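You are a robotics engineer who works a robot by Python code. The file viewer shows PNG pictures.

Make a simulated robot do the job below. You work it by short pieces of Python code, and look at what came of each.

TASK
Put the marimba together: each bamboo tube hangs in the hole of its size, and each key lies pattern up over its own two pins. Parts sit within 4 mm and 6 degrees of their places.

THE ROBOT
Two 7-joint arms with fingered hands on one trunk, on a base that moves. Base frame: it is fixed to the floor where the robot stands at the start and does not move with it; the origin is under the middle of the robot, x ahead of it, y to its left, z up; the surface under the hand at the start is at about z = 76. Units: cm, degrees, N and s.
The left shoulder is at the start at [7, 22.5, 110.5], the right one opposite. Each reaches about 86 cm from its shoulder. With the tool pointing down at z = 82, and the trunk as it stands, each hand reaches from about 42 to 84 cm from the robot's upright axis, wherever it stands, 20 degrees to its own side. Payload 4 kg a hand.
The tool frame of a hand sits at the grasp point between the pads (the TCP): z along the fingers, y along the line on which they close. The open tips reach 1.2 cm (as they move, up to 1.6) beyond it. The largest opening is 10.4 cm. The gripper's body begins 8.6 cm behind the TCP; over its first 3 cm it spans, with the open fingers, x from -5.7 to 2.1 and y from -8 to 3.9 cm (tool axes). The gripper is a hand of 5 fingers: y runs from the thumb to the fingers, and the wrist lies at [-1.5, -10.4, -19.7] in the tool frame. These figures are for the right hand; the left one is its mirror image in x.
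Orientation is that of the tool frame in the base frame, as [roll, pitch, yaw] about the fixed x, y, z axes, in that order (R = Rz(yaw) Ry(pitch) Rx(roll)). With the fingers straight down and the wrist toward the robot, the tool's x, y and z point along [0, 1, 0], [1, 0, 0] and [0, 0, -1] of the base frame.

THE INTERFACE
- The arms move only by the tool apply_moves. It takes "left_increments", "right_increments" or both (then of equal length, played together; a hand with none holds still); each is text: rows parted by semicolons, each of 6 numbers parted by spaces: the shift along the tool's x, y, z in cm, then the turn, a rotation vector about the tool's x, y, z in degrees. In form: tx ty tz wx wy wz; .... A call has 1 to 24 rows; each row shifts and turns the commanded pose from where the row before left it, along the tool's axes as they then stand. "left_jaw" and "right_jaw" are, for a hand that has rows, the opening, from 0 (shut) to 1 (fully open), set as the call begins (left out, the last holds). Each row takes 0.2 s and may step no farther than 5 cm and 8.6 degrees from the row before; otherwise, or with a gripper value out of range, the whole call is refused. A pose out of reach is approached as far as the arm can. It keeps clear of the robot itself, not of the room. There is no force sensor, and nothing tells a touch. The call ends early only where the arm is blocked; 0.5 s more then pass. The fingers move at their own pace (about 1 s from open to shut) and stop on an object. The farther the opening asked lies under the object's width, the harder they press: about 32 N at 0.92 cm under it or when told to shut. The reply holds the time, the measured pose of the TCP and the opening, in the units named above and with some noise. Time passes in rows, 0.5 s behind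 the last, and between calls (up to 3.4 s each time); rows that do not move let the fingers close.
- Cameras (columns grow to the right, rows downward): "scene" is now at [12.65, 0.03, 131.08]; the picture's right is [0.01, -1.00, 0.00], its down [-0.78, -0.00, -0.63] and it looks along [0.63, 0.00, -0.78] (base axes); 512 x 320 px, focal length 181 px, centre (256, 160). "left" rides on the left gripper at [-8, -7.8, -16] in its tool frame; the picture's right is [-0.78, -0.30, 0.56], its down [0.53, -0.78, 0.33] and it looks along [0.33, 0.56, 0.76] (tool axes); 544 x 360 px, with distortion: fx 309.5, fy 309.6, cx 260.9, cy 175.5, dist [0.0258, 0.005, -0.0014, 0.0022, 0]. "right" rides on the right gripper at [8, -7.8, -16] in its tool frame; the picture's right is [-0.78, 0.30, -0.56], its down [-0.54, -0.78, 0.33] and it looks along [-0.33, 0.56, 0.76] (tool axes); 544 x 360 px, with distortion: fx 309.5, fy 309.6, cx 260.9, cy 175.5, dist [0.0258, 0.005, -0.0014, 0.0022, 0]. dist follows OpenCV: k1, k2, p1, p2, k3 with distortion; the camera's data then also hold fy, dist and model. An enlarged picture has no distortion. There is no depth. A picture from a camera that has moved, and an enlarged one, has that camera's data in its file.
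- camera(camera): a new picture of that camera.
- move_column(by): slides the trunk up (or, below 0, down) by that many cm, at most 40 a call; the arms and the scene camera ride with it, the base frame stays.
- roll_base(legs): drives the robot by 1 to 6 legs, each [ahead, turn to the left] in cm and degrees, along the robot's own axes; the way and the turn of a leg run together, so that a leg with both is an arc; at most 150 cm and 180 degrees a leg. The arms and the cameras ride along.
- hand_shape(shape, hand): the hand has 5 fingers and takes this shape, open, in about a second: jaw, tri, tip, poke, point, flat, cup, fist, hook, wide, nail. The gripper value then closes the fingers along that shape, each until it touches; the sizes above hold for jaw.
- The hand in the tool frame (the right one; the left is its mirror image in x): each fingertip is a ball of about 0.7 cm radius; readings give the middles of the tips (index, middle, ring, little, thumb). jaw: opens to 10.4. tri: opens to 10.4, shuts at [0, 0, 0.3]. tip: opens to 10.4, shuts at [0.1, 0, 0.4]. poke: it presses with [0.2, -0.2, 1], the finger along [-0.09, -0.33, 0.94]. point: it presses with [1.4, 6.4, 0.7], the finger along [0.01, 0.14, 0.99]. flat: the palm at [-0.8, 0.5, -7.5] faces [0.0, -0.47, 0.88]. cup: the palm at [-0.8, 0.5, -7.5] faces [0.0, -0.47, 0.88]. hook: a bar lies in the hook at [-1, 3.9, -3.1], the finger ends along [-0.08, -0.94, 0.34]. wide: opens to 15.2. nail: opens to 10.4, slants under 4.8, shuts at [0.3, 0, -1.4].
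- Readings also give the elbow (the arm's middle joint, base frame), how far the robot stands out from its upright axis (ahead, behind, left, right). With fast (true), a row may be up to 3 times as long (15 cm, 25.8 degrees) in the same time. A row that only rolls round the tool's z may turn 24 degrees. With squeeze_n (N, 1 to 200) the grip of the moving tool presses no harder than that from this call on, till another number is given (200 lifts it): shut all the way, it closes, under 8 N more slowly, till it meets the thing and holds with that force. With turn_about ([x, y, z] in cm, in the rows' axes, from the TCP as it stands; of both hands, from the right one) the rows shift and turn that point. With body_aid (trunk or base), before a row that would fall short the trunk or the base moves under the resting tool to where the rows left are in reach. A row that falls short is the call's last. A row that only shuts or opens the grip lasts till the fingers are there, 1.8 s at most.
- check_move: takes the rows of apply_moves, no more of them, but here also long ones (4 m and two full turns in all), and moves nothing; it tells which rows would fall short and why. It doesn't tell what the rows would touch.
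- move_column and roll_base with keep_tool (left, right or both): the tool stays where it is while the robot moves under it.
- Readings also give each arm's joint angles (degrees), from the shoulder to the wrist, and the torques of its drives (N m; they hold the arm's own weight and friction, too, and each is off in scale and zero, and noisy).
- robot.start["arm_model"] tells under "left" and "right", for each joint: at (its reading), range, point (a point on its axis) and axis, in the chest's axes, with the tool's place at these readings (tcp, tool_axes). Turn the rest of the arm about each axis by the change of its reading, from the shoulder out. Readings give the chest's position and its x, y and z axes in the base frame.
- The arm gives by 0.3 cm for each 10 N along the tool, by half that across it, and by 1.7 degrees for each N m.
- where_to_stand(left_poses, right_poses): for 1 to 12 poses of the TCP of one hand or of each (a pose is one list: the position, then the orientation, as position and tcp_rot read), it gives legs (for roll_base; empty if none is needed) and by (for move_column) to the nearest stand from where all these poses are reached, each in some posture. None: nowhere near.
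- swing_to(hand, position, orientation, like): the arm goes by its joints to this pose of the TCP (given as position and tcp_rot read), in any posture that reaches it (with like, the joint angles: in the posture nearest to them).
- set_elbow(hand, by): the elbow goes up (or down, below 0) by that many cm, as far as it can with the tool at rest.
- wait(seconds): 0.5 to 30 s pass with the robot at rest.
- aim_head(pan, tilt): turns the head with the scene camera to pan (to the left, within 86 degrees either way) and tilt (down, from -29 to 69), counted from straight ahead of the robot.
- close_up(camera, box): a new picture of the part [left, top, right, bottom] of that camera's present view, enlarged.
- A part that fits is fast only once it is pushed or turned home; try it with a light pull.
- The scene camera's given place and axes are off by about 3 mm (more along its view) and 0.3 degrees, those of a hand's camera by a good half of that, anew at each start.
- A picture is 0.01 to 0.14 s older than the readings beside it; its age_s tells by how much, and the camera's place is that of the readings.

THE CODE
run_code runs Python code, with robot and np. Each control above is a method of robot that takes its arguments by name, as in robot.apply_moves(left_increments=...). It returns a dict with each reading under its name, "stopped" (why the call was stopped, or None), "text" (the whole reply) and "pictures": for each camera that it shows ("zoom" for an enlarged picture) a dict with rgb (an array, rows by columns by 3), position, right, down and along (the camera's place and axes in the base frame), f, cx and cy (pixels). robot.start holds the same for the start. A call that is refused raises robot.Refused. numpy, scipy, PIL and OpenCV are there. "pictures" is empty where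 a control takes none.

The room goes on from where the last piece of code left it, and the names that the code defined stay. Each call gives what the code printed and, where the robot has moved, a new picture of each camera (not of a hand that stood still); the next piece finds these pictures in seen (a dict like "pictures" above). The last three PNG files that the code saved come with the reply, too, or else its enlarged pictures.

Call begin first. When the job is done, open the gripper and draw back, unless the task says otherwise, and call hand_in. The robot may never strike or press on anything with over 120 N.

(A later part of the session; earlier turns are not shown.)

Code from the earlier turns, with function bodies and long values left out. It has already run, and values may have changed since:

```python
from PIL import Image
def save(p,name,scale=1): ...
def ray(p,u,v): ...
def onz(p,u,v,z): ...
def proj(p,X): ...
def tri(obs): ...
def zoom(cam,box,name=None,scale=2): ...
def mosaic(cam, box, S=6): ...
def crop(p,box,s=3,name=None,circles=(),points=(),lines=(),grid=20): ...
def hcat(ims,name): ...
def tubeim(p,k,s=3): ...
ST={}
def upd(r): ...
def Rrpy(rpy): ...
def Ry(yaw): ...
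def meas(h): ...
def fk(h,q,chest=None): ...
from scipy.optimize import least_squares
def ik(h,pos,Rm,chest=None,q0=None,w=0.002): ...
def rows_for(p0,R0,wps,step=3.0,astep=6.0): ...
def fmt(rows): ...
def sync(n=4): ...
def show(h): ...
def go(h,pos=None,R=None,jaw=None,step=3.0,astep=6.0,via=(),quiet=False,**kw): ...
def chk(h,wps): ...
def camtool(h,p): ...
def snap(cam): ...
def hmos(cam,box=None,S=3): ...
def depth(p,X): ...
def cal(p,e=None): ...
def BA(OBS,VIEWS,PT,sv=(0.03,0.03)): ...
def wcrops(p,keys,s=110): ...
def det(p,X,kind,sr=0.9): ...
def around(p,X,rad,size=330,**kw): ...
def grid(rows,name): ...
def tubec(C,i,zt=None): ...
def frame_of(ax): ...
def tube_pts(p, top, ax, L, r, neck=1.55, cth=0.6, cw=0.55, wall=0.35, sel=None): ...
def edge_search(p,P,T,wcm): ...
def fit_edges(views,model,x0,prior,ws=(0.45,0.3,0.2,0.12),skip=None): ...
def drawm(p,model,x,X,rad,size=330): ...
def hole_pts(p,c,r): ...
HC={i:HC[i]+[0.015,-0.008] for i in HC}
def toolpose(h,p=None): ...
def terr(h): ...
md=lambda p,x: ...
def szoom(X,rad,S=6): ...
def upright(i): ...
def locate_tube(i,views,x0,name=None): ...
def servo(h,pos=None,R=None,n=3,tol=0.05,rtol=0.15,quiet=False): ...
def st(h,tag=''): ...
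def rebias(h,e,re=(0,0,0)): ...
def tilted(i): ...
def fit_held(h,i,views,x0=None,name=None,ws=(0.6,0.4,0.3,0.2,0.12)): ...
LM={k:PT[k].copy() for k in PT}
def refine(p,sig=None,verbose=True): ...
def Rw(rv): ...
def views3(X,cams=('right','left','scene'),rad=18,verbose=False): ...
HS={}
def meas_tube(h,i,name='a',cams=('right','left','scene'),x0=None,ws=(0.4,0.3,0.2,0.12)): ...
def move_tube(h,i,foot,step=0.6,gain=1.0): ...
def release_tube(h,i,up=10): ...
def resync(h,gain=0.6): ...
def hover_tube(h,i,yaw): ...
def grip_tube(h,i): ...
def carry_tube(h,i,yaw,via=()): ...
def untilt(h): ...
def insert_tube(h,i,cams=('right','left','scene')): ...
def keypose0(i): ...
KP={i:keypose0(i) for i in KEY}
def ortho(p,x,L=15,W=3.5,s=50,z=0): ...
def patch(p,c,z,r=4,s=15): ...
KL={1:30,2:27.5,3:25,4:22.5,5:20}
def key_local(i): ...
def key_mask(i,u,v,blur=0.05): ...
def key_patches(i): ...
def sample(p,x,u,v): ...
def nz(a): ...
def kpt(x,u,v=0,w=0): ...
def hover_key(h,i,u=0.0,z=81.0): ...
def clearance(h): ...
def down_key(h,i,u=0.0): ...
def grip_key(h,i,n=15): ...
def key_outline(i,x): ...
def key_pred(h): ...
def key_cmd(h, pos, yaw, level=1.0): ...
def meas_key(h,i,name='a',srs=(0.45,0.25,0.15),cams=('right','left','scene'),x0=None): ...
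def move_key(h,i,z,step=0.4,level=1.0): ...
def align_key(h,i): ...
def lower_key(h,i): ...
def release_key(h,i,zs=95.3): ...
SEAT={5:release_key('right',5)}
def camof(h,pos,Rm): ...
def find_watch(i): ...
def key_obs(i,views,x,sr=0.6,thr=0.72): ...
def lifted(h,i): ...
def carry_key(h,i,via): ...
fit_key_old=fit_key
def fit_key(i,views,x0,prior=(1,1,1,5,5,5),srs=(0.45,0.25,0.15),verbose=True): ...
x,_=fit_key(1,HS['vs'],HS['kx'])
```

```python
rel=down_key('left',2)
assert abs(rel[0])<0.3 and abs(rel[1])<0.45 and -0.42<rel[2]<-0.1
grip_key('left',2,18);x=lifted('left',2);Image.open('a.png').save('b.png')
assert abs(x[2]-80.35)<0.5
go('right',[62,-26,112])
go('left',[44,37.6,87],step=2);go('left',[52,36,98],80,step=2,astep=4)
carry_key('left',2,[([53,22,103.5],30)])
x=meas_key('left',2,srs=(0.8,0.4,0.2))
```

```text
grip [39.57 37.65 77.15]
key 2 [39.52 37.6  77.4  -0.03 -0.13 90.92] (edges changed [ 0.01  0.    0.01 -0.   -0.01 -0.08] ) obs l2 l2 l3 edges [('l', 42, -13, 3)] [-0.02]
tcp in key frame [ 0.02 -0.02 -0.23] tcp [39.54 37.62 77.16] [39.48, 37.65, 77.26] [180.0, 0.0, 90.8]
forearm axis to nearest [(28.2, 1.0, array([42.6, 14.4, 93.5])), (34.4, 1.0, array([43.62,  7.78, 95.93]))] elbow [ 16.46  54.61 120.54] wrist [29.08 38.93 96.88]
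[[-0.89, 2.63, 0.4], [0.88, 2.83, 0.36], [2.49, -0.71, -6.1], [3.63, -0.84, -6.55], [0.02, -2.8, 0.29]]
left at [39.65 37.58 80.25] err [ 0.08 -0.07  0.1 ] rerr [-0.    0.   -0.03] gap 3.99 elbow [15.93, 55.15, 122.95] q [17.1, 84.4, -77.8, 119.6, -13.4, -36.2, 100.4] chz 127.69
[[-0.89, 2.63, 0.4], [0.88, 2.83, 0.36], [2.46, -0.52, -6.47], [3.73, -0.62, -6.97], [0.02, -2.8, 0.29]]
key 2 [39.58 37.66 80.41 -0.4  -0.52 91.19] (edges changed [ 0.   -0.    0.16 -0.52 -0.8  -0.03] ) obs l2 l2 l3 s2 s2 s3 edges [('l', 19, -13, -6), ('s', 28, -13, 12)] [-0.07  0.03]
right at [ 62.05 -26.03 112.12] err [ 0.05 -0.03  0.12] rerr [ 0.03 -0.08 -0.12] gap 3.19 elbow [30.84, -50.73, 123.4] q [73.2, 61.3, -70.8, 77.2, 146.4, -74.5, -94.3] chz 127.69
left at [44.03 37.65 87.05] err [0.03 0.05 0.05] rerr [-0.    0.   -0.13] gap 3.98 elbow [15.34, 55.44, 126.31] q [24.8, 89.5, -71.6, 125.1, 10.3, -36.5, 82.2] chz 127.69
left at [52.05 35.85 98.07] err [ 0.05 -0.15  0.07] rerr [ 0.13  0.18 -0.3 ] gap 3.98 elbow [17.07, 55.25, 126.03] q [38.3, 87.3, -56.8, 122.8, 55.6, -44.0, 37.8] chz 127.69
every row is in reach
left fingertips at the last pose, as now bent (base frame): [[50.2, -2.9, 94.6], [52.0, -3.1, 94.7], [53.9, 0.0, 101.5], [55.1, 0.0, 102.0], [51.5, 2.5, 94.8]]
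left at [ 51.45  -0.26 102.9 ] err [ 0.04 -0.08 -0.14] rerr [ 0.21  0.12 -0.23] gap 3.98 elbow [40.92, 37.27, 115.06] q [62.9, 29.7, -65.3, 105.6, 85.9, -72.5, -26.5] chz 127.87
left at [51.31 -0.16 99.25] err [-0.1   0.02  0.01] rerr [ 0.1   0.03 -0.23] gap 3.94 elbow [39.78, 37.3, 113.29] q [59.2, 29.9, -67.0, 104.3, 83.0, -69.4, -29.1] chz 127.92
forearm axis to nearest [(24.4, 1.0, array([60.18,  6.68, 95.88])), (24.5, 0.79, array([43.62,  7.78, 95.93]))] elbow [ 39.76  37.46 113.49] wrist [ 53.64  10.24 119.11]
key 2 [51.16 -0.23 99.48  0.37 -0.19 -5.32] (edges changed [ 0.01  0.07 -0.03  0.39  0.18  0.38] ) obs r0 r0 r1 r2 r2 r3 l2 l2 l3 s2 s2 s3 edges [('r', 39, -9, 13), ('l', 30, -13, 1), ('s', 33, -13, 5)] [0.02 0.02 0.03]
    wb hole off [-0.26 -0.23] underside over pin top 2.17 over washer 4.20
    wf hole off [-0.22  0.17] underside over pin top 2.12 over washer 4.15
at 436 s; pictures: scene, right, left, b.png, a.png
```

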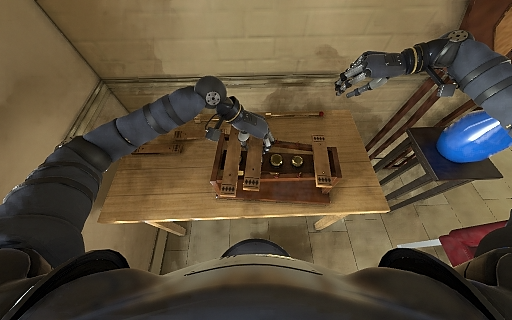

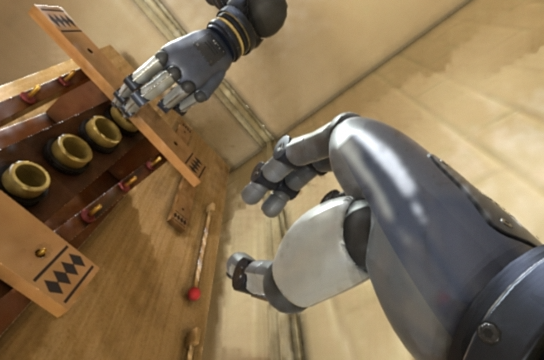

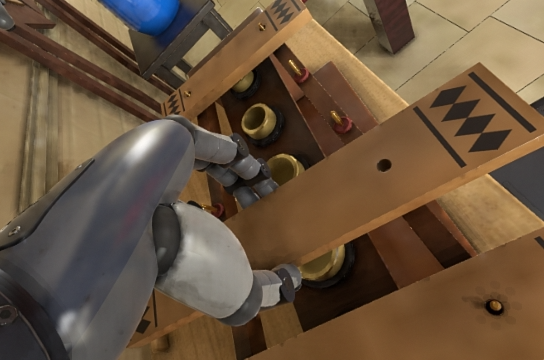

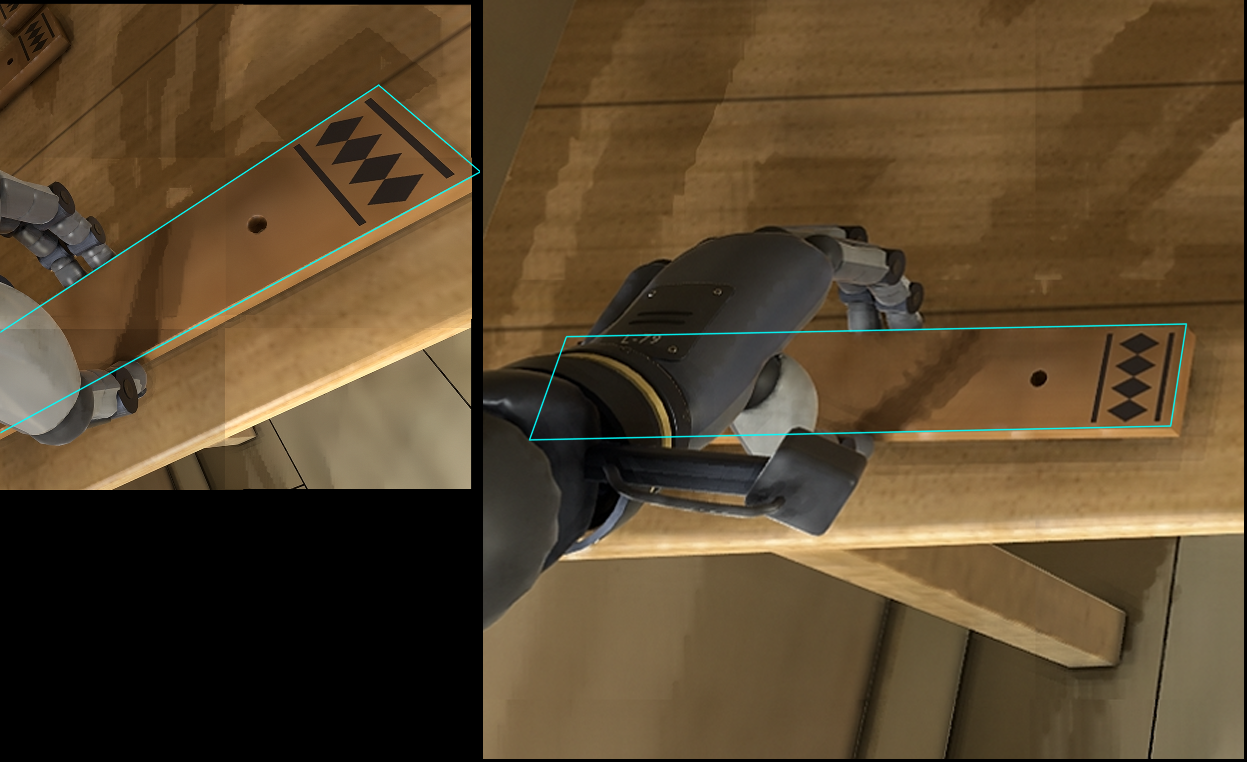

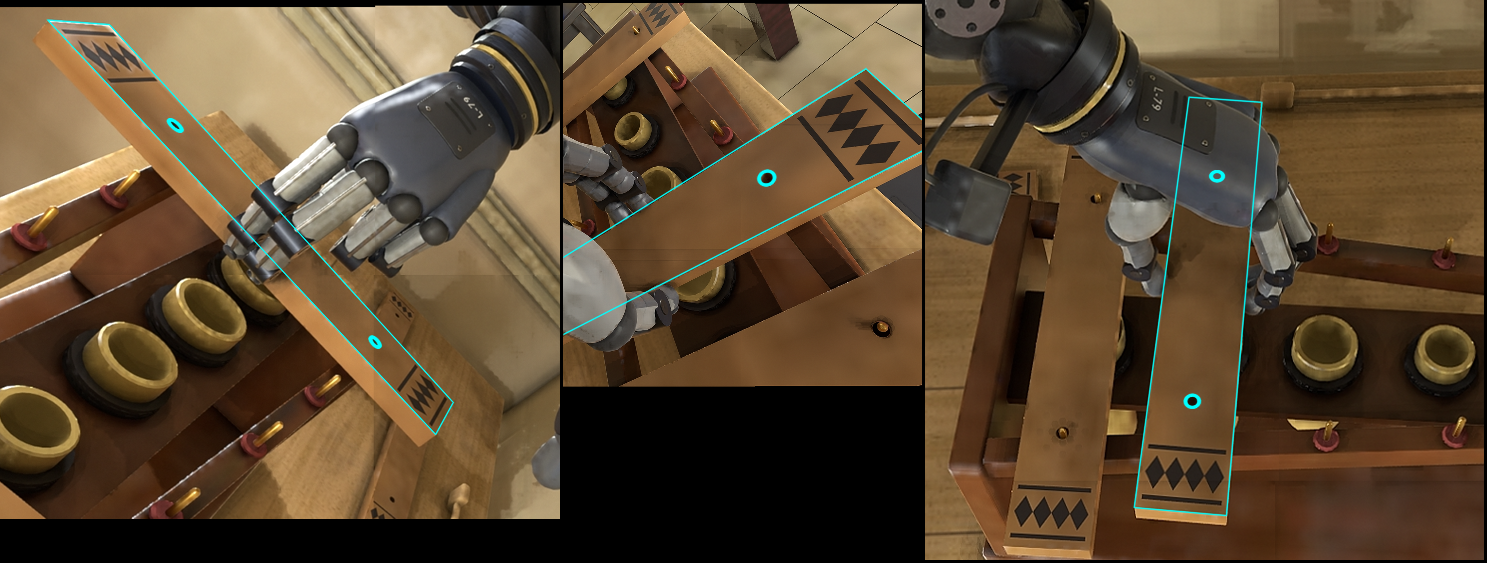

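```python
def reseat(i,vs):
    x0=SEAT[i].copy();x0[2]=95.39;x0[3:5]=0
    x,ob=fit_key(i,vs,x0,prior=(1,1,.02,.1,.05,2),srs=(0.3,0.15))
    if len(ob)>=3: SEAT[i]=x
vs=HS['vs'][:2]+[refine(cal(hmos('scene',[195,105,355,205],6)))]
reseat(1,vs);reseat(5,vs)
def refine(p,sig=None,verbose=True):
    sig=((0.02,0.02) if p['cam']=='scene' else (0.09,0.1)) if sig is None else sig
    ob=[]
    for k,X in LM.items():
        d=det(p,X,k[0],0.5)
        if d is None: continue
        if k[0]=='w' and not 1.5<d[1]<2.05: continue
        if np.linalg.norm(d[0]-proj(p,X)[0])*depth(p,X)/p['f']>0.45: continue
        ob.append((k,X,d[0],0.6))
    for i,x in SEAT.items():
        if depth(p,x[:3])<KL[i]/2: continue
        for o in key_obs(i,[p],x,0.35,0.8):
            if o[1]%2==0: X=kpt(x,*o[2]);ob.append(('K%d'%i,X,o[3],max(0.8,0.03*p['f']/depth(p,X))))
    q=dict(p);q['cald']=False
    if not ob: print('  no landmarks for',p['cam']);return p
    XX=np.array([o[1] for o in ob]);UV=np.array([o[2] for o in ob]);Wt=np.array([o[3] for o in ob])[:,None]
    f=lambda e:np.r_[((proj(cal(q,e),XX)-UV)/Wt).ravel(),e/np.repeat(sig,3)]
    s=least_squares(f,np.zeros(6),loss='soft_l1')
    if verbose: print('  refine',p['cam'],[o[0] for o in ob],s.x,'rms %.2f'%(np.sqrt(np.mean(s.fun[:-6]**2))))
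    return cal(q,s.x)
views3(np.r_[HC[2],96],rad=22,verbose=True)
print(align_key('left',2))
```

```text
refine scene ['wf3', 'wf4', 'wb4'] [ 0.01 -0.    0.    0.01  0.01 -0.  ] rms 0.16
key 1 [52.    7.3  95.39  0.   -0.   -3.53] (edges changed [ 0.  0. -0.  0. -0.  0.] ) obs s2 s2 edges [('l', 42, -12, 6), ('s', 54, -14, 13)] [0.01 0.04]
key 5 [ 49.96 -22.44  95.42   0.01   0.02 175.68] (edges changed [-0.    0.    0.01  0.01 -0.01 -0.04] ) obs r2 r2 l0 s0 s0 s2 s2 edges [('r', 24, -10, 0), ('l', 27, -3, 7), ('s', 29, -4, 8)] [-0.04  0.06  0.04]
  refine right ['wb2', 'wf3', 'wb3', 'wb4', 'kD2', 'K5', 'K5'] [-0.09  0.06 -0.01 -0.06 -0.07 -0.03] rms 0.35
  refine left ['wf3', 'wb3', 'wf4', 'K5'] [-0.11  0.02  0.01 -0.03 -0.09  0.01] rms 0.29
  refine scene ['wf3', 'wf4', 'wb4', 'K1', 'K1'] [ 0.  0. -0. -0.  0. -0.] rms 0.30
move [ 0.24  0.04 -1.38] [-0.35  0.22  1.51]
key 2 [51.43 -0.14 98.07  0.57 -0.6  -3.07] (edges changed [ 0.01  0.07 -0.03  0.66  0.22  0.35] ) obs r0 r0 r1 r2 r2 r3 l2 l2 l3 s2 s2 s3 edges [('r', 40, -12, 13), ('l', 34, -13, 3), ('s', 28, -13, 4), ('s', 26, -13, 3)] [ 0.04 -0.    0.04 -0.03]
    wb hole off [0.04 0.15] underside over pin top 0.82 over washer 2.85
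    wf hole off [ 0.04 -0.04] underside over pin top 0.66 over washer 2.69
move [-0.03 -0.05 -0.17] [-0.53  0.63 -0.74]
key 2 [51.44 -0.3  97.9  -0.21  0.18 -3.94] (edges changed [ 0.01  0.06 -0.03  0.55  0.21  0.27] ) obs r0 r0 r1 r2 r2 r3 l2 l2 l3 s2 s2 s3 edges [('r', 44, -13, 12), ('l', 31, -13, 1), ('s', 34, -13, 13)] [0.03 0.01 0.04]
    wb hole off [ 0.02 -0.13] underside over pin top 0.55 over washer 2.58
    wf hole off [ 0.04 -0.1 ] underside over pin top 0.59 over washer 2.62
move [-0.03  0.11 -0.1 ] [ 0.19 -0.2   0.13]
key 2 [51.32 -0.18 97.84  0.14  0.13 -3.58] (edges changed [ 0.01  0.08 -0.04  0.56  0.26  0.4 ] ) obs r0 r0 r1 r2 r2 r3 l2 l2 s2 s2 s3 edges [('r', 44, -12, 13), ('l', 26, -13, -3), ('s', 28, -13, 4)] [0.03 0.02 0.03]
    wb hole off [-0.09  0.04] underside over pin top 0.49 over washer 2.52
    wf hole off [-0.09 -0.02] underside over pin top 0.53 over washer 2.56
move [ 0.09 -0.01 -0.09] [-0.15 -0.12 -0.23]
key 2 [51.38 -0.23 97.72 -0.08 -0.14 -3.84] (edges changed [ 0.01  0.07 -0.03  0.52  0.22  0.31] ) obs r0 r0 r1 r2 r2 r3 l2 l2 l3 s2 s2 s3 edges [('r', 41, -13, 11), ('l', 27, -13, -3), ('s', 30, -10, 6)] [0.04 0.   0.04]
    wb hole off [-0.02 -0.05] underside over pin top 0.41 over washer 2.44
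    wf hole off [-0.01 -0.04] underside over pin top 0.37 over washer 2.40
True
at 442 s; pictures: scene, left, a.png
```

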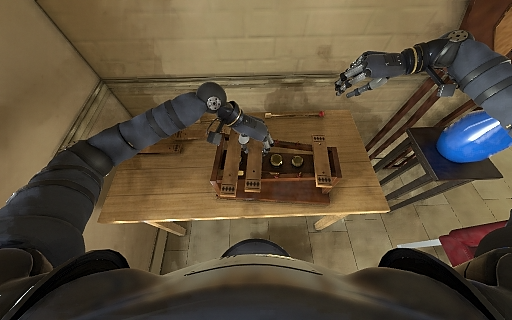

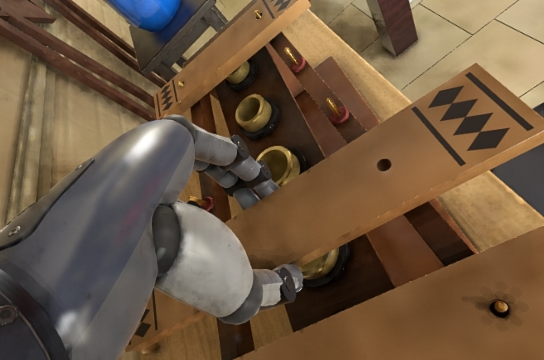

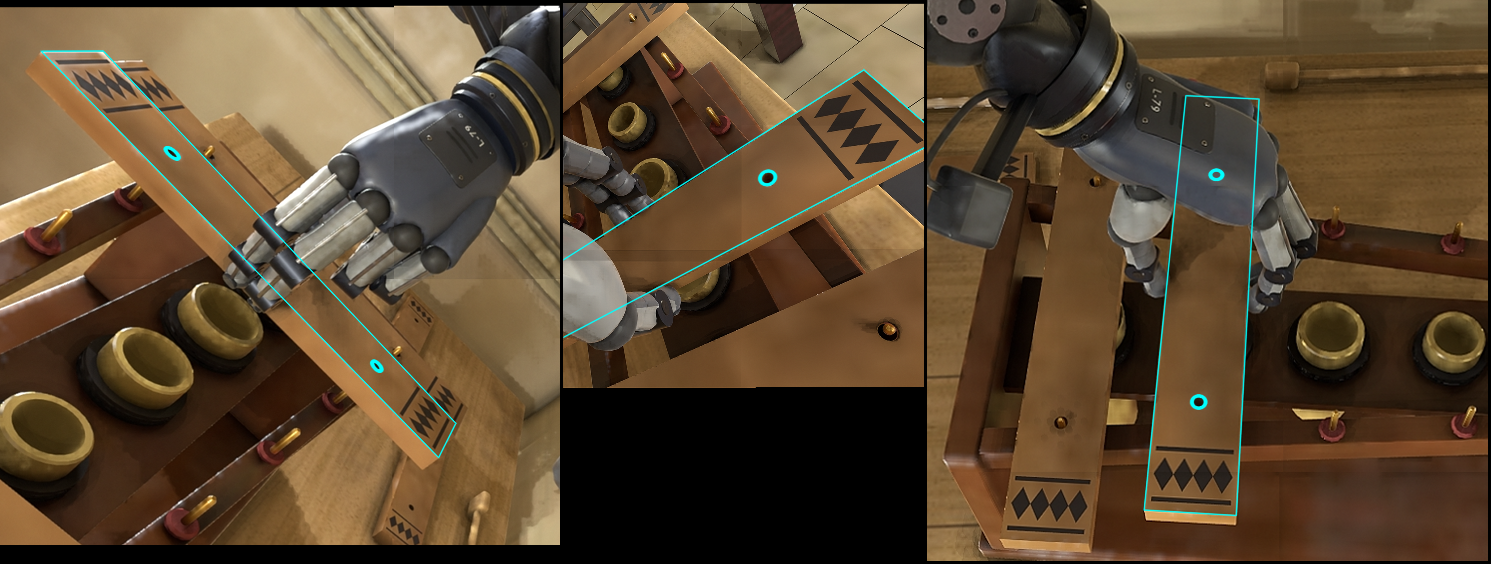

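```python
ok=lower_key('left',2);print(ok)
```

```text
key 2 [51.42 -0.23 97.5  -0.06 -0.3  -4.14] (edges changed [ 0.01  0.04 -0.02  0.51  0.16  0.2 ] ) obs r0 r0 r1 r2 r2 r3 l2 l2 s2 s2 s3 edges [('r', 45, -13, 13), ('l', 23, -13, -4), ('s', 29, -9, 13)] [0.03 0.03 0.06]
    wb hole off [ 0.02 -0.08] underside over pin top 0.21 over washer 2.24
    wf hole off [0.04 0.  ] underside over pin top 0.13 over washer 2.16
key 2 [51.46 -0.14 96.74  0.26 -0.82 -3.88] (edges changed [ 0.01  0.11 -0.06  1.31  0.38  0.51] ) obs r0 r0 r1 r2 r2 r3 l2 l2 s2 s2 s3 edges [('r', 53, -13, 13), ('l', 19, -13, -6), ('s', 25, -13, -2)] [0.06 0.01 0.02]
    wb hole off [0.07 0.04] underside over pin top -0.48 over washer 1.55
    wf hole off [0.08 0.06] underside over pin top -0.70 over washer 1.33
key 2 [51.41 -0.16 95.72 -0.13 -0.49 -3.58] (edges changed [ 0.01  0.09 -0.05  0.68  0.3   0.43] ) obs r0 r0 r2 r2 l2 l2 s2 s2 edges [('r', 57, -13, 13), ('l', 29, -13, -1), ('s', 25, -13, 4)] [0.07 0.   0.03]
    wb hole off [0.01 0.05] underside over pin top -1.54 over washer 0.49
    wf hole off [ 0.02 -0.01] underside over pin top -1.67 over washer 0.36
True
at 446 s; pictures: scene, left, a.png
```

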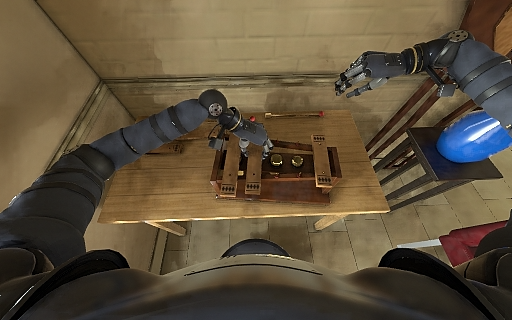

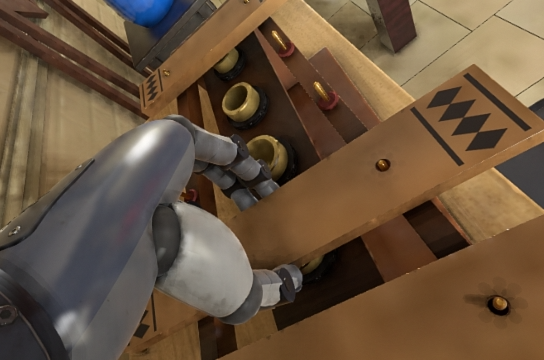

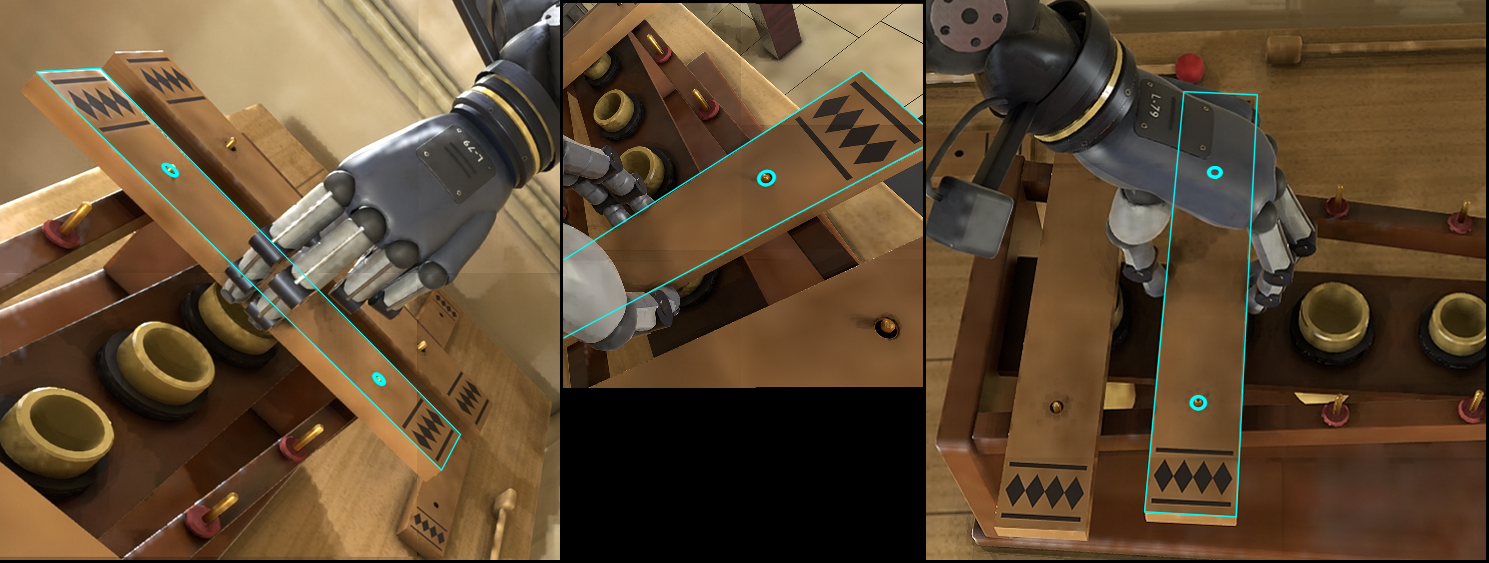

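```python
SEAT[2]=release_key('left',2);Image.open('a.png').save('c.png')
for k in('wf2','wb2'): LM.pop(k,None)
go('left',[56,16,106],25);upd(robot.wait(seconds=0.5))
vs=views3(np.r_[HC[3],95],rad=30);reseat(1,vs);reseat(2,vs)
go('left',[70,28,103],85);go('left',[74.9,27.1,93],93.5)
hover_key('left',3);clearance('left')
```

```text
key 2 [51.51 -0.28 95.43  0.19 -0.29 -4.72] (edges changed [ 0.01  0.11 -0.05  0.48  0.29  0.55] ) obs r0 r0 r2 r2 l2 l2 s2 s2 edges [('r', 35, -13, 10), ('l', 25, -13, -3), ('s', 25, -13, -1)] [0.05 0.01 0.03]
    wb hole off [ 0.1  -0.21] underside over pin top -1.86 over washer 0.17
    wf hole off [0.13 0.03] underside over pin top -1.94 over washer 0.09
5.5 [[-0.93, 3.49, 0.38], [0.81, 3.36, 0.39], [2.45, -0.71, -5.56], [3.67, -0.84, -6.18], [-0.03, -3.58, 0.21]]
released:
key 2 [51.52 -0.24 95.41  0.08 -0.18 -4.54] (edges changed [ 0.    0.01 -0.    0.36  0.06  0.03] ) obs r0 r0 r2 r2 l2 l2 s0 s2 s2 edges [('r', 46, -13, 13), ('l', 43, -10, 7), ('s', 53, -13, 13)] [ 0.06 -0.01  0.04]
    wb hole off [ 0.11 -0.15] underside over pin top -1.90 over washer 0.13
    wf hole off [0.13 0.04] underside over pin top -1.95 over washer 0.08
left at [ 55.85  15.79 106.25] err [-0.15 -0.21  0.25] rerr [-0.1  -0.27 -0.4 ] gap 5.55 elbow [32.2, 48.24, 118.63] q [60.4, 54.2, -56.3, 112.2, 86.4, -68.2, -14.6] chz 127.86
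key 1 [52.    7.29 95.41  0.   -0.14 -3.53] (edges changed [-0.    0.    0.    0.01 -0.   -0.01] ) obs r0 r0 r2 r2 s0 s0 s2 s2 edges [('r', 55, -14, 11), ('l', 53, -11, 12), ('s', 59, -14, 14)] [ 0.03 -0.01  0.04]
key 2 [51.53 -0.25 95.4   0.01 -0.12 -4.54] (edges changed [-0.    0.    0.    0.01 -0.03 -0.03] ) obs r0 r0 r2 r2 l0 l0 s0 s0 s2 s2 edges [('r', 44, -13, 12), ('l', 54, -12, 12), ('s', 48, -13, 12)] [ 0.09 -0.03  0.03]
left at [ 70.08  27.85 103.12] err [ 0.08 -0.15  0.12] rerr [ 0.14  0.39 -0.2 ] gap 5.55 elbow [34.05, 46.88, 117.95] q [62.1, 50.6, -58.1, 93.5, 53.7, -68.9, 33.1] chz 127.45
left at [74.96 26.92 93.01] err [ 0.06 -0.18  0.01] rerr [-0.   0.  -0.4] gap 5.55 elbow [36.74, 42.09, 113.97] q [57.1, 39.4, -62.0, 76.2, 41.6, -59.3, 40.4] chz 127.75
left at [74.81 26.88 84.91] err [-0.08 -0.2  -0.09] rerr [-0.01  0.1  -0.49] gap 6.97 elbow [36.3, 39.99, 110.47] q [51.3, 34.9, -62.8, 66.8, 37.3, -49.8, 40.2] chz 127.75
  resync left [-0.08 -0.28 -0.09] [ 0.01  0.07 -0.35]
key 3 [74.75 27.04 77.53  0.35 -0.03 93.23] (edges changed [-0.02 -0.01  0.05  0.01  0.12  0.14] ) obs l2 l2 l3 s0 s0 s1 s2 s3 edges [('l', 42, -12, 4), ('s', 24, -9, 12)] [ 0.06 -0.03]
moved by [-0.14 -0.04  0.14 -0.02  0.26 -0.26]
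key 3 [74.7  27.06 77.48  0.35 -0.03 93.31] (edges changed [-0.   -0.   -0.   -0.    0.01  0.02] ) obs l2 l2 l3 edges [('l', 42, -12, 4)] [-0.]
tcp read [ 0.03 -0.05 -0.07] hand-only [-0.05  0.02 -0.05  0.01  0.01  0.08]
forearm axis to nearest [(16.6, 1.0, array([62.1, 13.1, 93.5])), (22.1, 1.0, array([60.18,  6.68, 95.88]))] elbow [ 36.49  38.23 109.51] wrist [ 64.44  27.78 100.89]
at 463 s; pictures: scene, left, c.png, a.png
```

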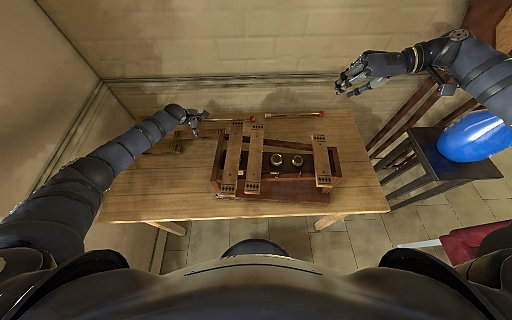

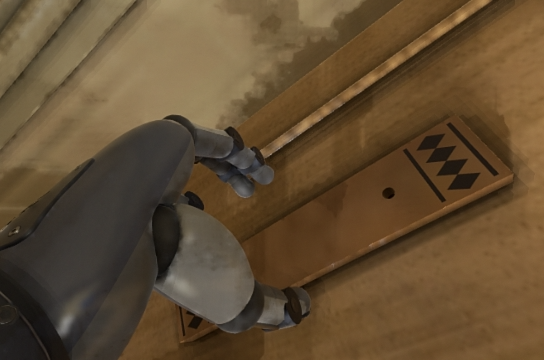

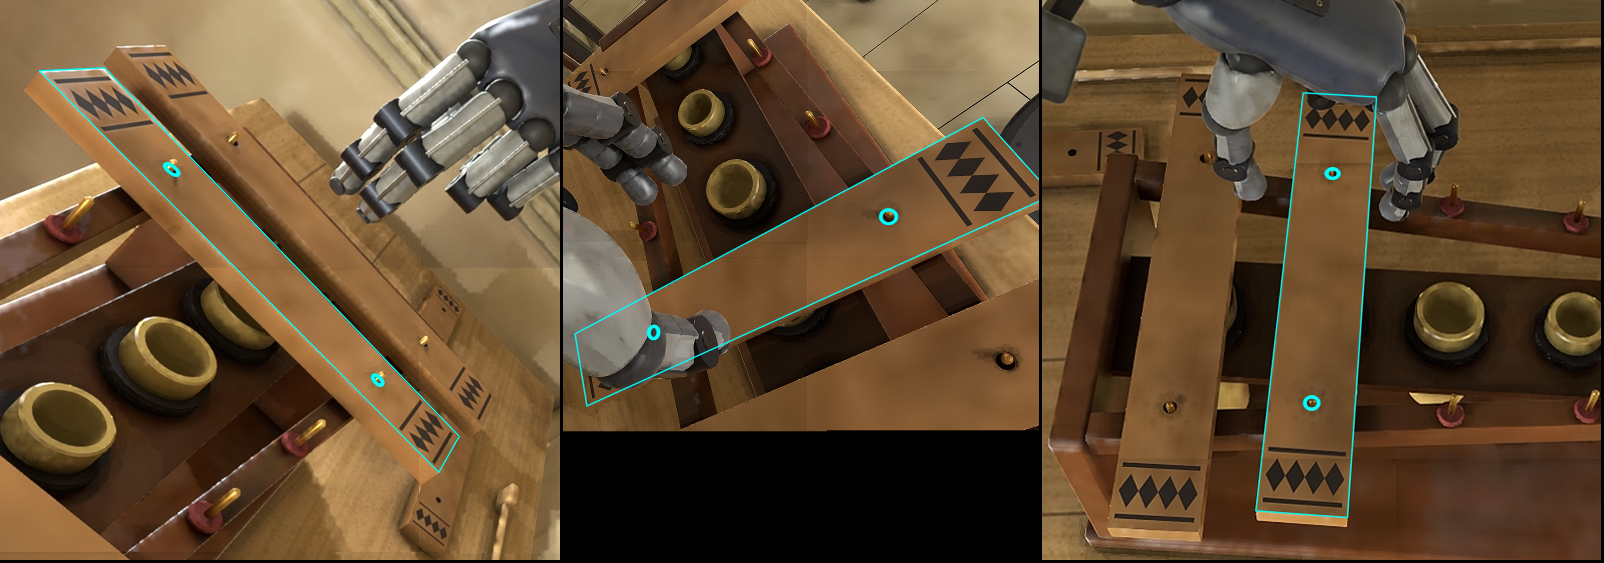

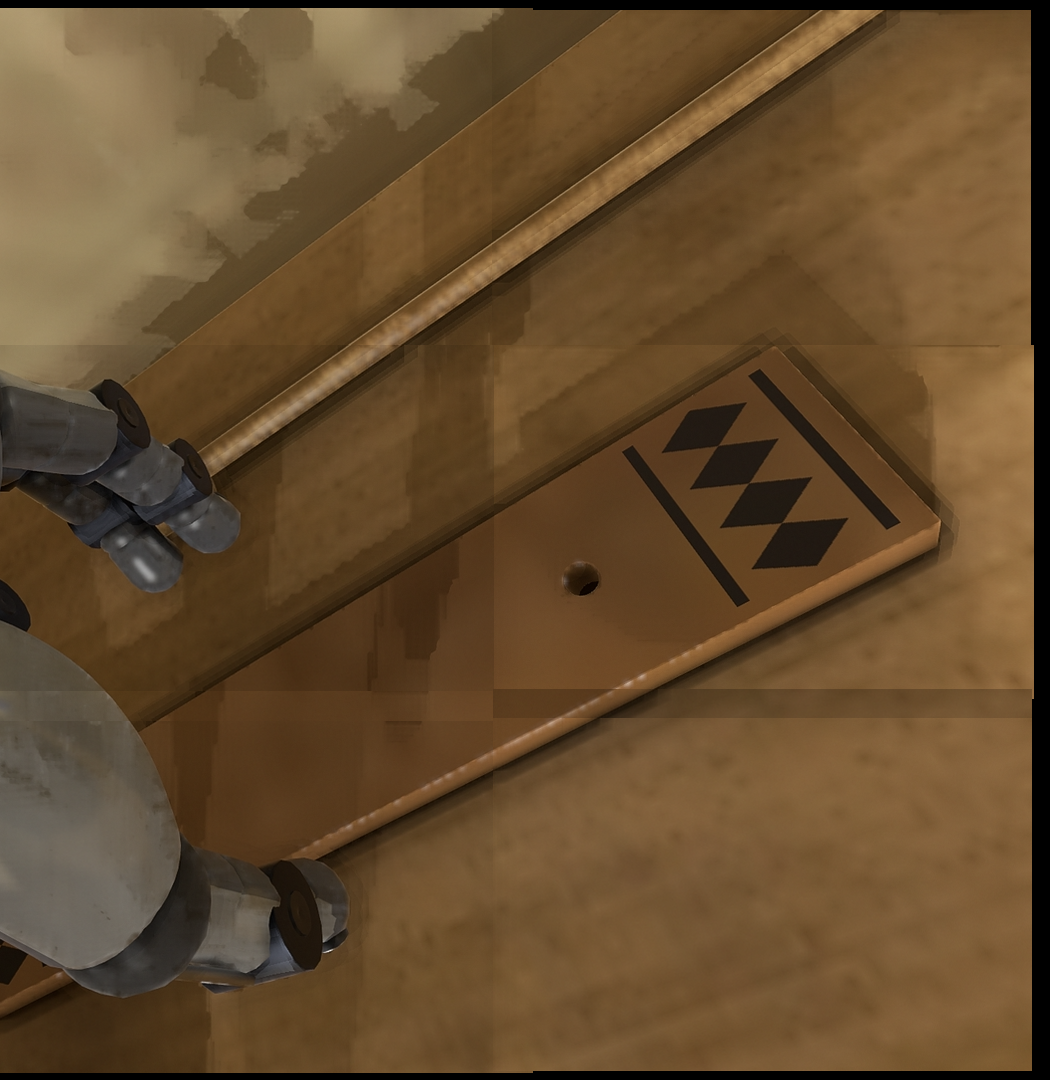

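```python
KP[3][2]=77.4;KP[3][3:5]=0;HS['grip'][2]=77.38;HS['grip'][0]+=0.05
rel=down_key('left',3)
assert abs(rel[0])<0.3 and abs(rel[1])<0.45 and -0.45<rel[2]<-0.08
grip_key('left',3,18);x=lifted('left',3);Image.open('a.png').save('b.png')
assert abs(x[2]-80.35)<0.5
go('right',[62,-33,112])
carry_key('left',3,[([60,16,103.5],35)])
x=meas_key('left',3,srs=(0.8,0.4,0.2))
```

```text
grip [74.8  27.11 77.18]
key 3 [74.78 27.05 77.4  -0.   -0.   93.24] (edges changed [ 0.    0.    0.01 -0.   -0.01 -0.05] ) obs l2 l2 l3 edges [('l', 40, -12, 5)] [-0.02]
tcp in key frame [ 0.08  0.07 -0.16] tcp [74.7  27.13 77.24] [74.78, 27.14, 77.22] [-179.9, -0.1, 93.2]
forearm axis to nearest [(15.4, 1.0, array([62.1, 13.1, 93.5])), (21.6, 0.55, array([42.6, 14.4, 93.5]))] elbow [ 36.67  36.71 108.39] wrist [64.18 27.98 96.92]
[[-0.85, 2.75, 0.41], [0.87, 2.75, 0.43], [2.57, -0.74, -6.01], [3.63, -0.75, -6.62], [0.03, -2.82, 0.28]]
left at [74.7  27.17 80.21] err [-0.1   0.06  0.03] rerr [ 0.09  0.11 -0.13] gap 3.98 elbow [36.58, 38.22, 109.43] q [49.1, 31.7, -64.1, 59.0, 36.1, -42.9, 39.5] chz 127.66
[[-0.85, 2.75, 0.41], [0.94, 2.72, 0.37], [2.61, -0.51, -6.58], [3.67, -0.56, -7.07], [0.03, -2.82, 0.28]]
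  no landmarks for left
key 3 [74.54 26.98 80.55  0.55 -0.22 93.22] (edges changed [-0.01 -0.    0.01  0.06  0.02  0.1 ] ) obs l2 l2 l3 s0 s1 s2 s2 s3 edges [('l', 26, -12, 3), ('s', 18, -12, 7)] [ 0.04 -0.04]
right at [ 62.17 -33.04 111.92] err [ 0.17 -0.04 -0.08] rerr [-0.07  0.02 -0.05] gap 3.19 elbow [30.43, -51.16, 123.54] q [74.4, 62.5, -71.6, 65.8, 148.1, -85.3, -100.5] chz 127.66
every row is in reach
left fingertips at the last pose, as now bent (base frame): [[49.8, -10.4, 94.5], [51.6, -10.5, 94.5], [53.4, -7.4, 101.4], [54.6, -7.4, 102.0], [51.1, -5.0, 94.6]]
left at [ 51.06  -7.69 102.81] err [ 0.04  0.18 -0.12] rerr [-0.01  0.29 -0.12] gap 3.97 elbow [43.35, 30.92, 114.67] q [64.8, 18.0, -68.5, 99.4, 80.7, -70.9, -20.4] chz 127.79
left at [51.12 -7.8  98.97] err [ 0.1   0.07 -0.16] rerr [ 0.19  0.28 -0.02] gap 3.97 elbow [42.25, 30.89, 113.07] q [61.1, 18.2, -70.3, 97.7, 78.1, -67.9, -23.1] chz 127.79
forearm axis to nearest [(22.1, 0.6, array([43.62,  7.78, 95.93])), (22.8, 0.38, array([42.6, 14.4, 93.5]))] elbow [ 42.23  31.01 112.96] wrist [ 53.44   2.62 118.71]
key 3 [51.   -7.75 99.31 -0.92 -0.79 -4.34] (edges changed [ 0.   -0.03 -0.04 -0.48  0.28 -0.16] ) obs r0 r2 r2 l2 l2 l3 s2 s2 s3 edges [('r', 23, -10, 6), ('l', 36, -12, 4), ('s', 25, -12, 4)] [ 0.    0.01 -0.02]
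    wb hole off [ 0.09 -0.25] underside over pin top 2.07 over washer 4.10
    wf hole off [ 0.12 -0.12] underside over pin top 1.88 over washer 3.91
at 482 s; pictures: scene, right, left, b.png, a.png
```

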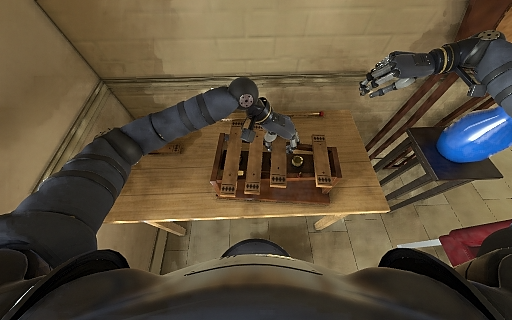

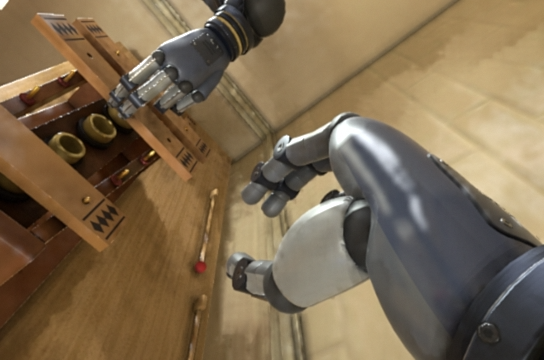

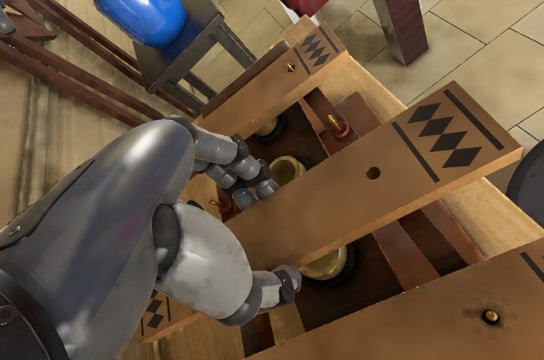

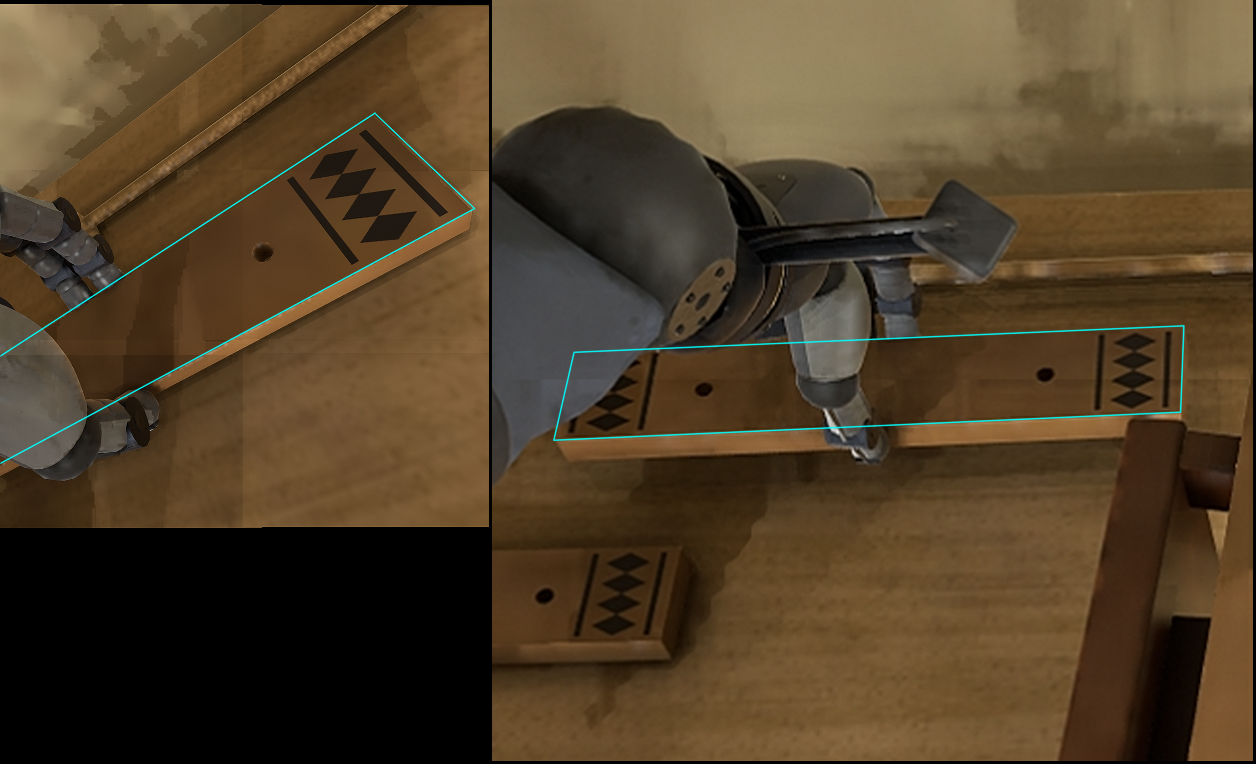

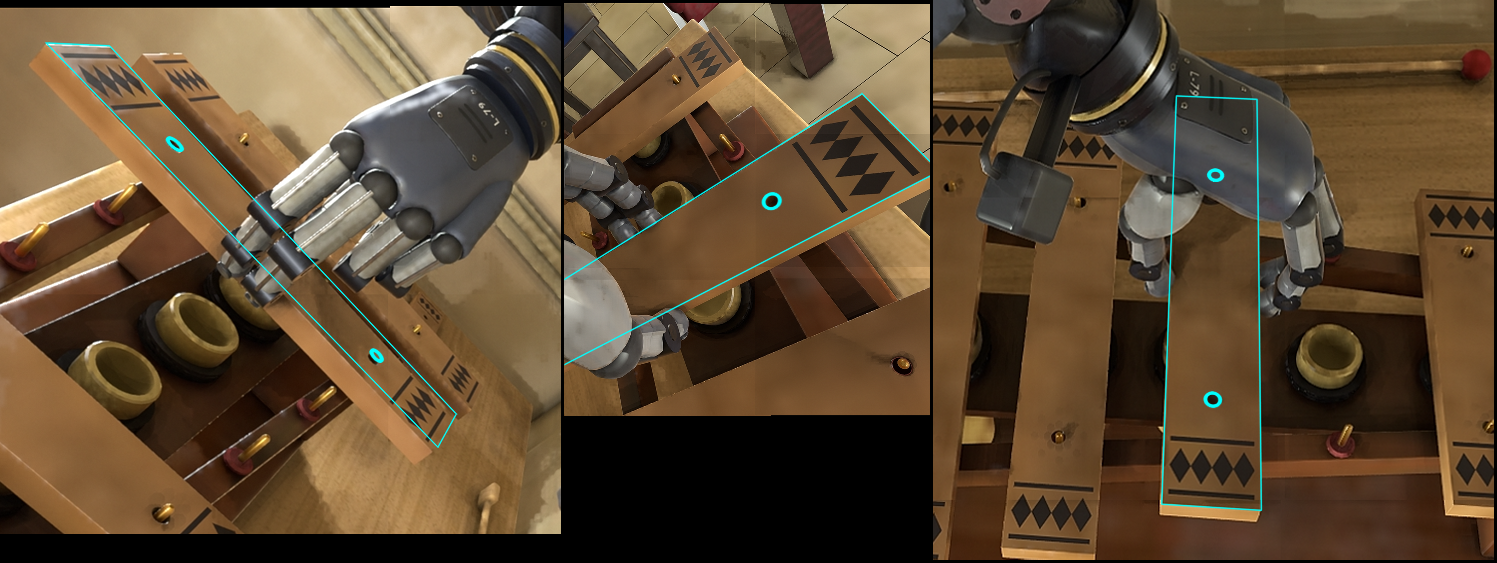

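```python
def hmos(cam,box=None,S=3):
    if box is None: box=[0,0,400,360] if cam=='right' else [120,0,544,360]
    p=mosaic(cam,box,S);p['cam']=cam
    return p
x=meas_key('left',3,None,srs=(1.0,0.6,0.3,0.15))
vs=HS['vs']
grid([[around(v,kpt(x,s*9.5),5,520,lines=key_outline(3,x),circles=[(kpt(x,s*KL[3]*.276),0.36)]) for v in vs] for s in(1,-1)],'a')
```

```text
key 3 [50.98 -7.81 99.16 -0.14 -0.07 -4.27] (edges changed [-0.   -0.    0.    0.24  0.   -0.02] ) obs r0 r0 r1 r2 r2 r3 l0 l2 l2 l3 s2 s2 s3 edges [('r', 39, -10, 12), ('l', 37, -12, 8), ('s', 32, -12, 3)] [ 0.07 -0.02 -0.02]
    wb hole off [ 0.06 -0.28] underside over pin top 1.84 over washer 3.87
    wf hole off [ 0.09 -0.17] underside over pin top 1.82 over washer 3.85
at 482 s; pictures: scene, a.png
```

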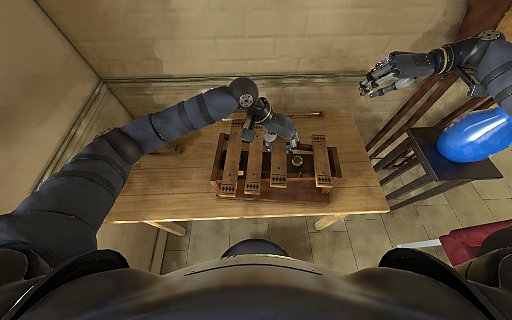

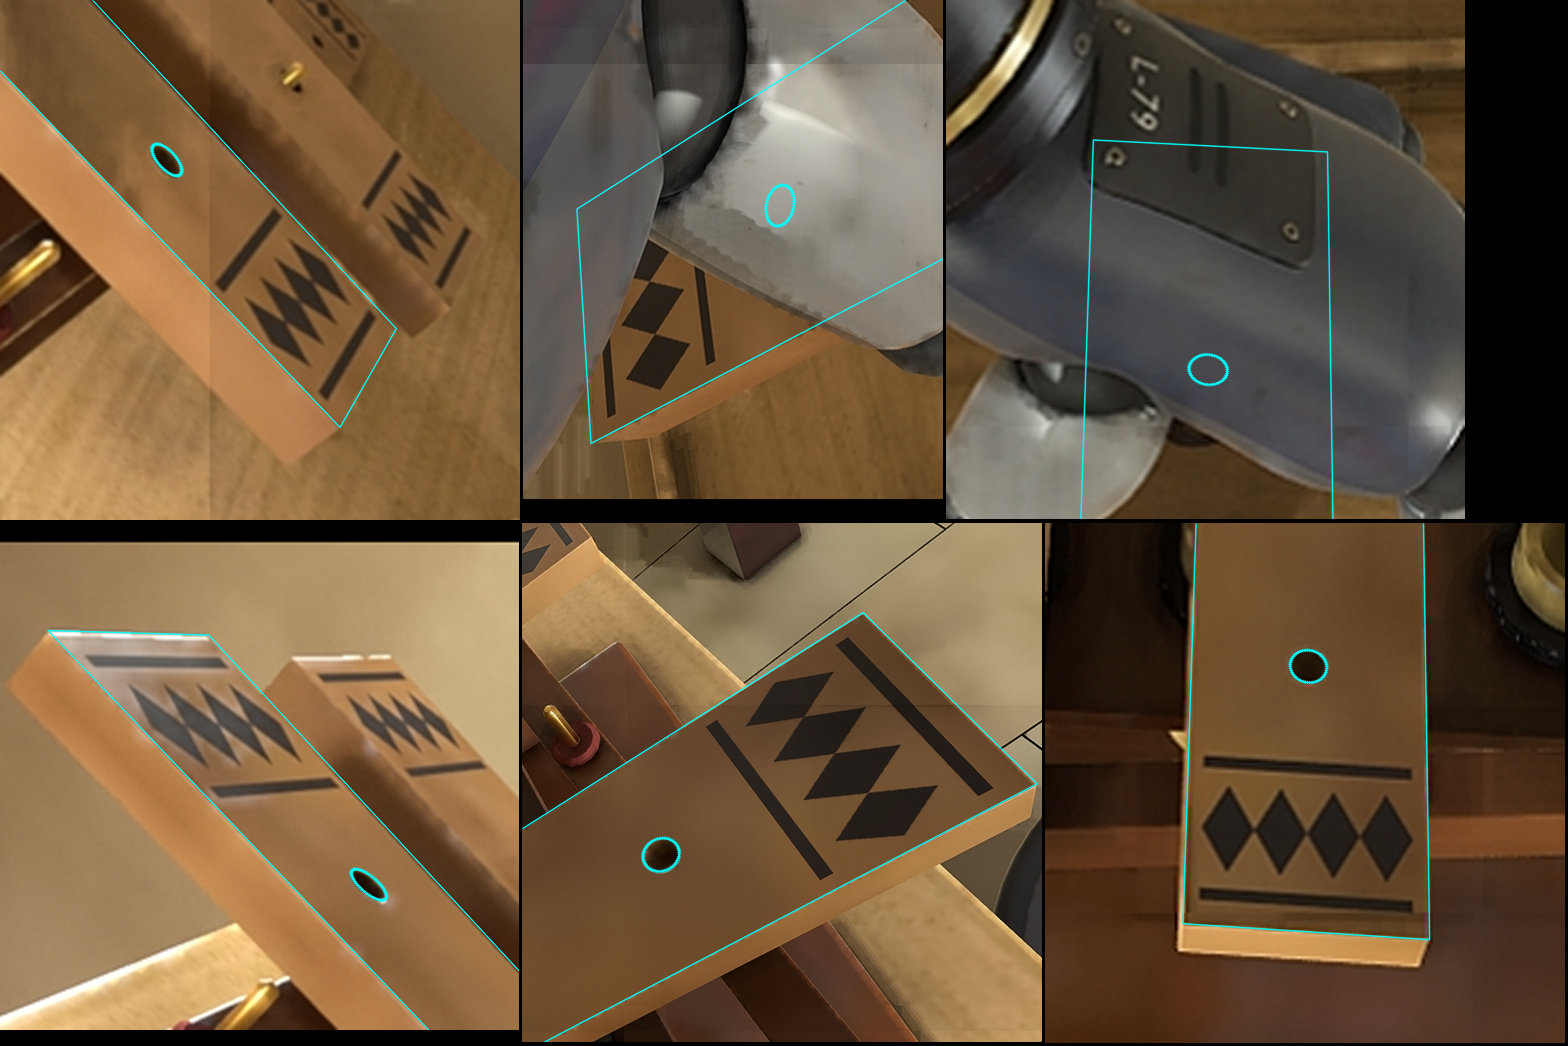

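```python
ok=align_key('left',3);print(ok)
if ok: print(lower_key('left',3))
```

```text
move [-0.07  0.23 -1.06] [0.15 0.06 0.47]
key 3 [50.86 -7.59 98.15 -0.4  -0.07 -3.75] (edges changed [-0.   -0.    0.    0.1  -0.03 -0.01] ) obs r0 r0 r1 r2 r2 r3 l0 l2 l2 l3 s2 s2 s3 edges [('r', 26, -12, 12), ('l', 40, -12, 10), ('s', 30, -12, 4)] [ 0.04 -0.01 -0.02]
    wb hole off [-0.06 -0.01] underside over pin top 0.83 over washer 2.86
    wf hole off [-0.04 -0.02] underside over pin top 0.81 over washer 2.84
move [ 0.06  0.01 -0.25] [ 0.4   0.05 -0.04]
key 3 [50.85 -7.59 97.89 -0.03 -0.14 -2.22] (edges changed [-0.   -0.    0.    0.22  0.02 -0.02] ) obs r0 r0 r1 r2 r2 r3 l0 l2 l2 l3 s2 s2 s3 edges [('r', 35, -10, 9), ('l', 35, -12, 9), ('s', 34, -12, 6)] [ 0.05 -0.01 -0.02]
    wb hole off [-0.06  0.19] underside over pin top 0.58 over washer 2.61
    wf hole off [-0.06 -0.19] underside over pin top 0.54 over washer 2.57
move [ 0.06 -0.   -0.09] [ 0.04  0.13 -1.57]
key 3 [50.88 -7.63 97.86  0.03 -0.27 -3.57] (edges changed [-0.   -0.    0.    0.18  0.01 -0.02] ) obs r0 r0 r1 r2 r2 r3 l0 l2 l2 l3 s2 s2 s3 edges [('r', 34, -10, 11), ('l', 37, -12, 7), ('s', 31, -12, 4)] [ 0.04 -0.02 -0.02]
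    wb hole off [-0.03 -0.01] underside over pin top 0.56 over washer 2.59
    wf hole off [-0.01 -0.07] underside over pin top 0.49 over washer 2.52
True
key 3 [50.96 -7.51 97.39 -0.17 -0.29 -4.03] (edges changed [-0.   -0.    0.    0.19 -0.   -0.  ] ) obs r0 r0 r1 r2 r2 r3 l0 l2 l2 l3 s2 s2 s3 edges [('r', 33, -11, 10), ('l', 38, -12, 4), ('s', 30, -12, 4)] [ 0.05 -0.02 -0.02]
    wb hole off [0.04 0.04] underside over pin top 0.10 over washer 2.13
    wf hole off [0.06 0.1 ] underside over pin top 0.03 over washer 2.06
key 3 [50.89 -7.59 96.74 -0.03 -0.47 -5.  ] (edges changed [-0.   -0.    0.    0.21  0.   -0.02] ) obs r0 r0 r1 r2 r2 r3 l0 l2 l2 l3 s2 s2 s3 edges [('r', 49, -11, 12), ('l', 41, -12, 10), ('s', 25, -12, 4)] [ 0.08 -0.02 -0.03]
    wb hole off [-0.03 -0.15] underside over pin top -0.54 over washer 1.49
    wf hole off [0.01 0.14] underside over pin top -0.65 over washer 1.38
key 3 [50.92 -7.58 95.79  0.02 -0.96 -4.76] (edges changed [-0.   -0.01  0.01  0.22  0.   -0.03] ) obs r0 r0 r2 r2 l0 l2 l2 s2 s2 edges [('r', 49, -12, 12), ('l', 35, -12, 10), ('s', 21, -11, 4)] [ 0.06 -0.02 -0.02]
    wb hole off [ 0.01 -0.11] underside over pin top -1.42 over washer 0.61
    wf hole off [0.05 0.12] underside over pin top -1.65 over washer 0.38
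True
at 490 s; pictures: scene, left, a.png
```

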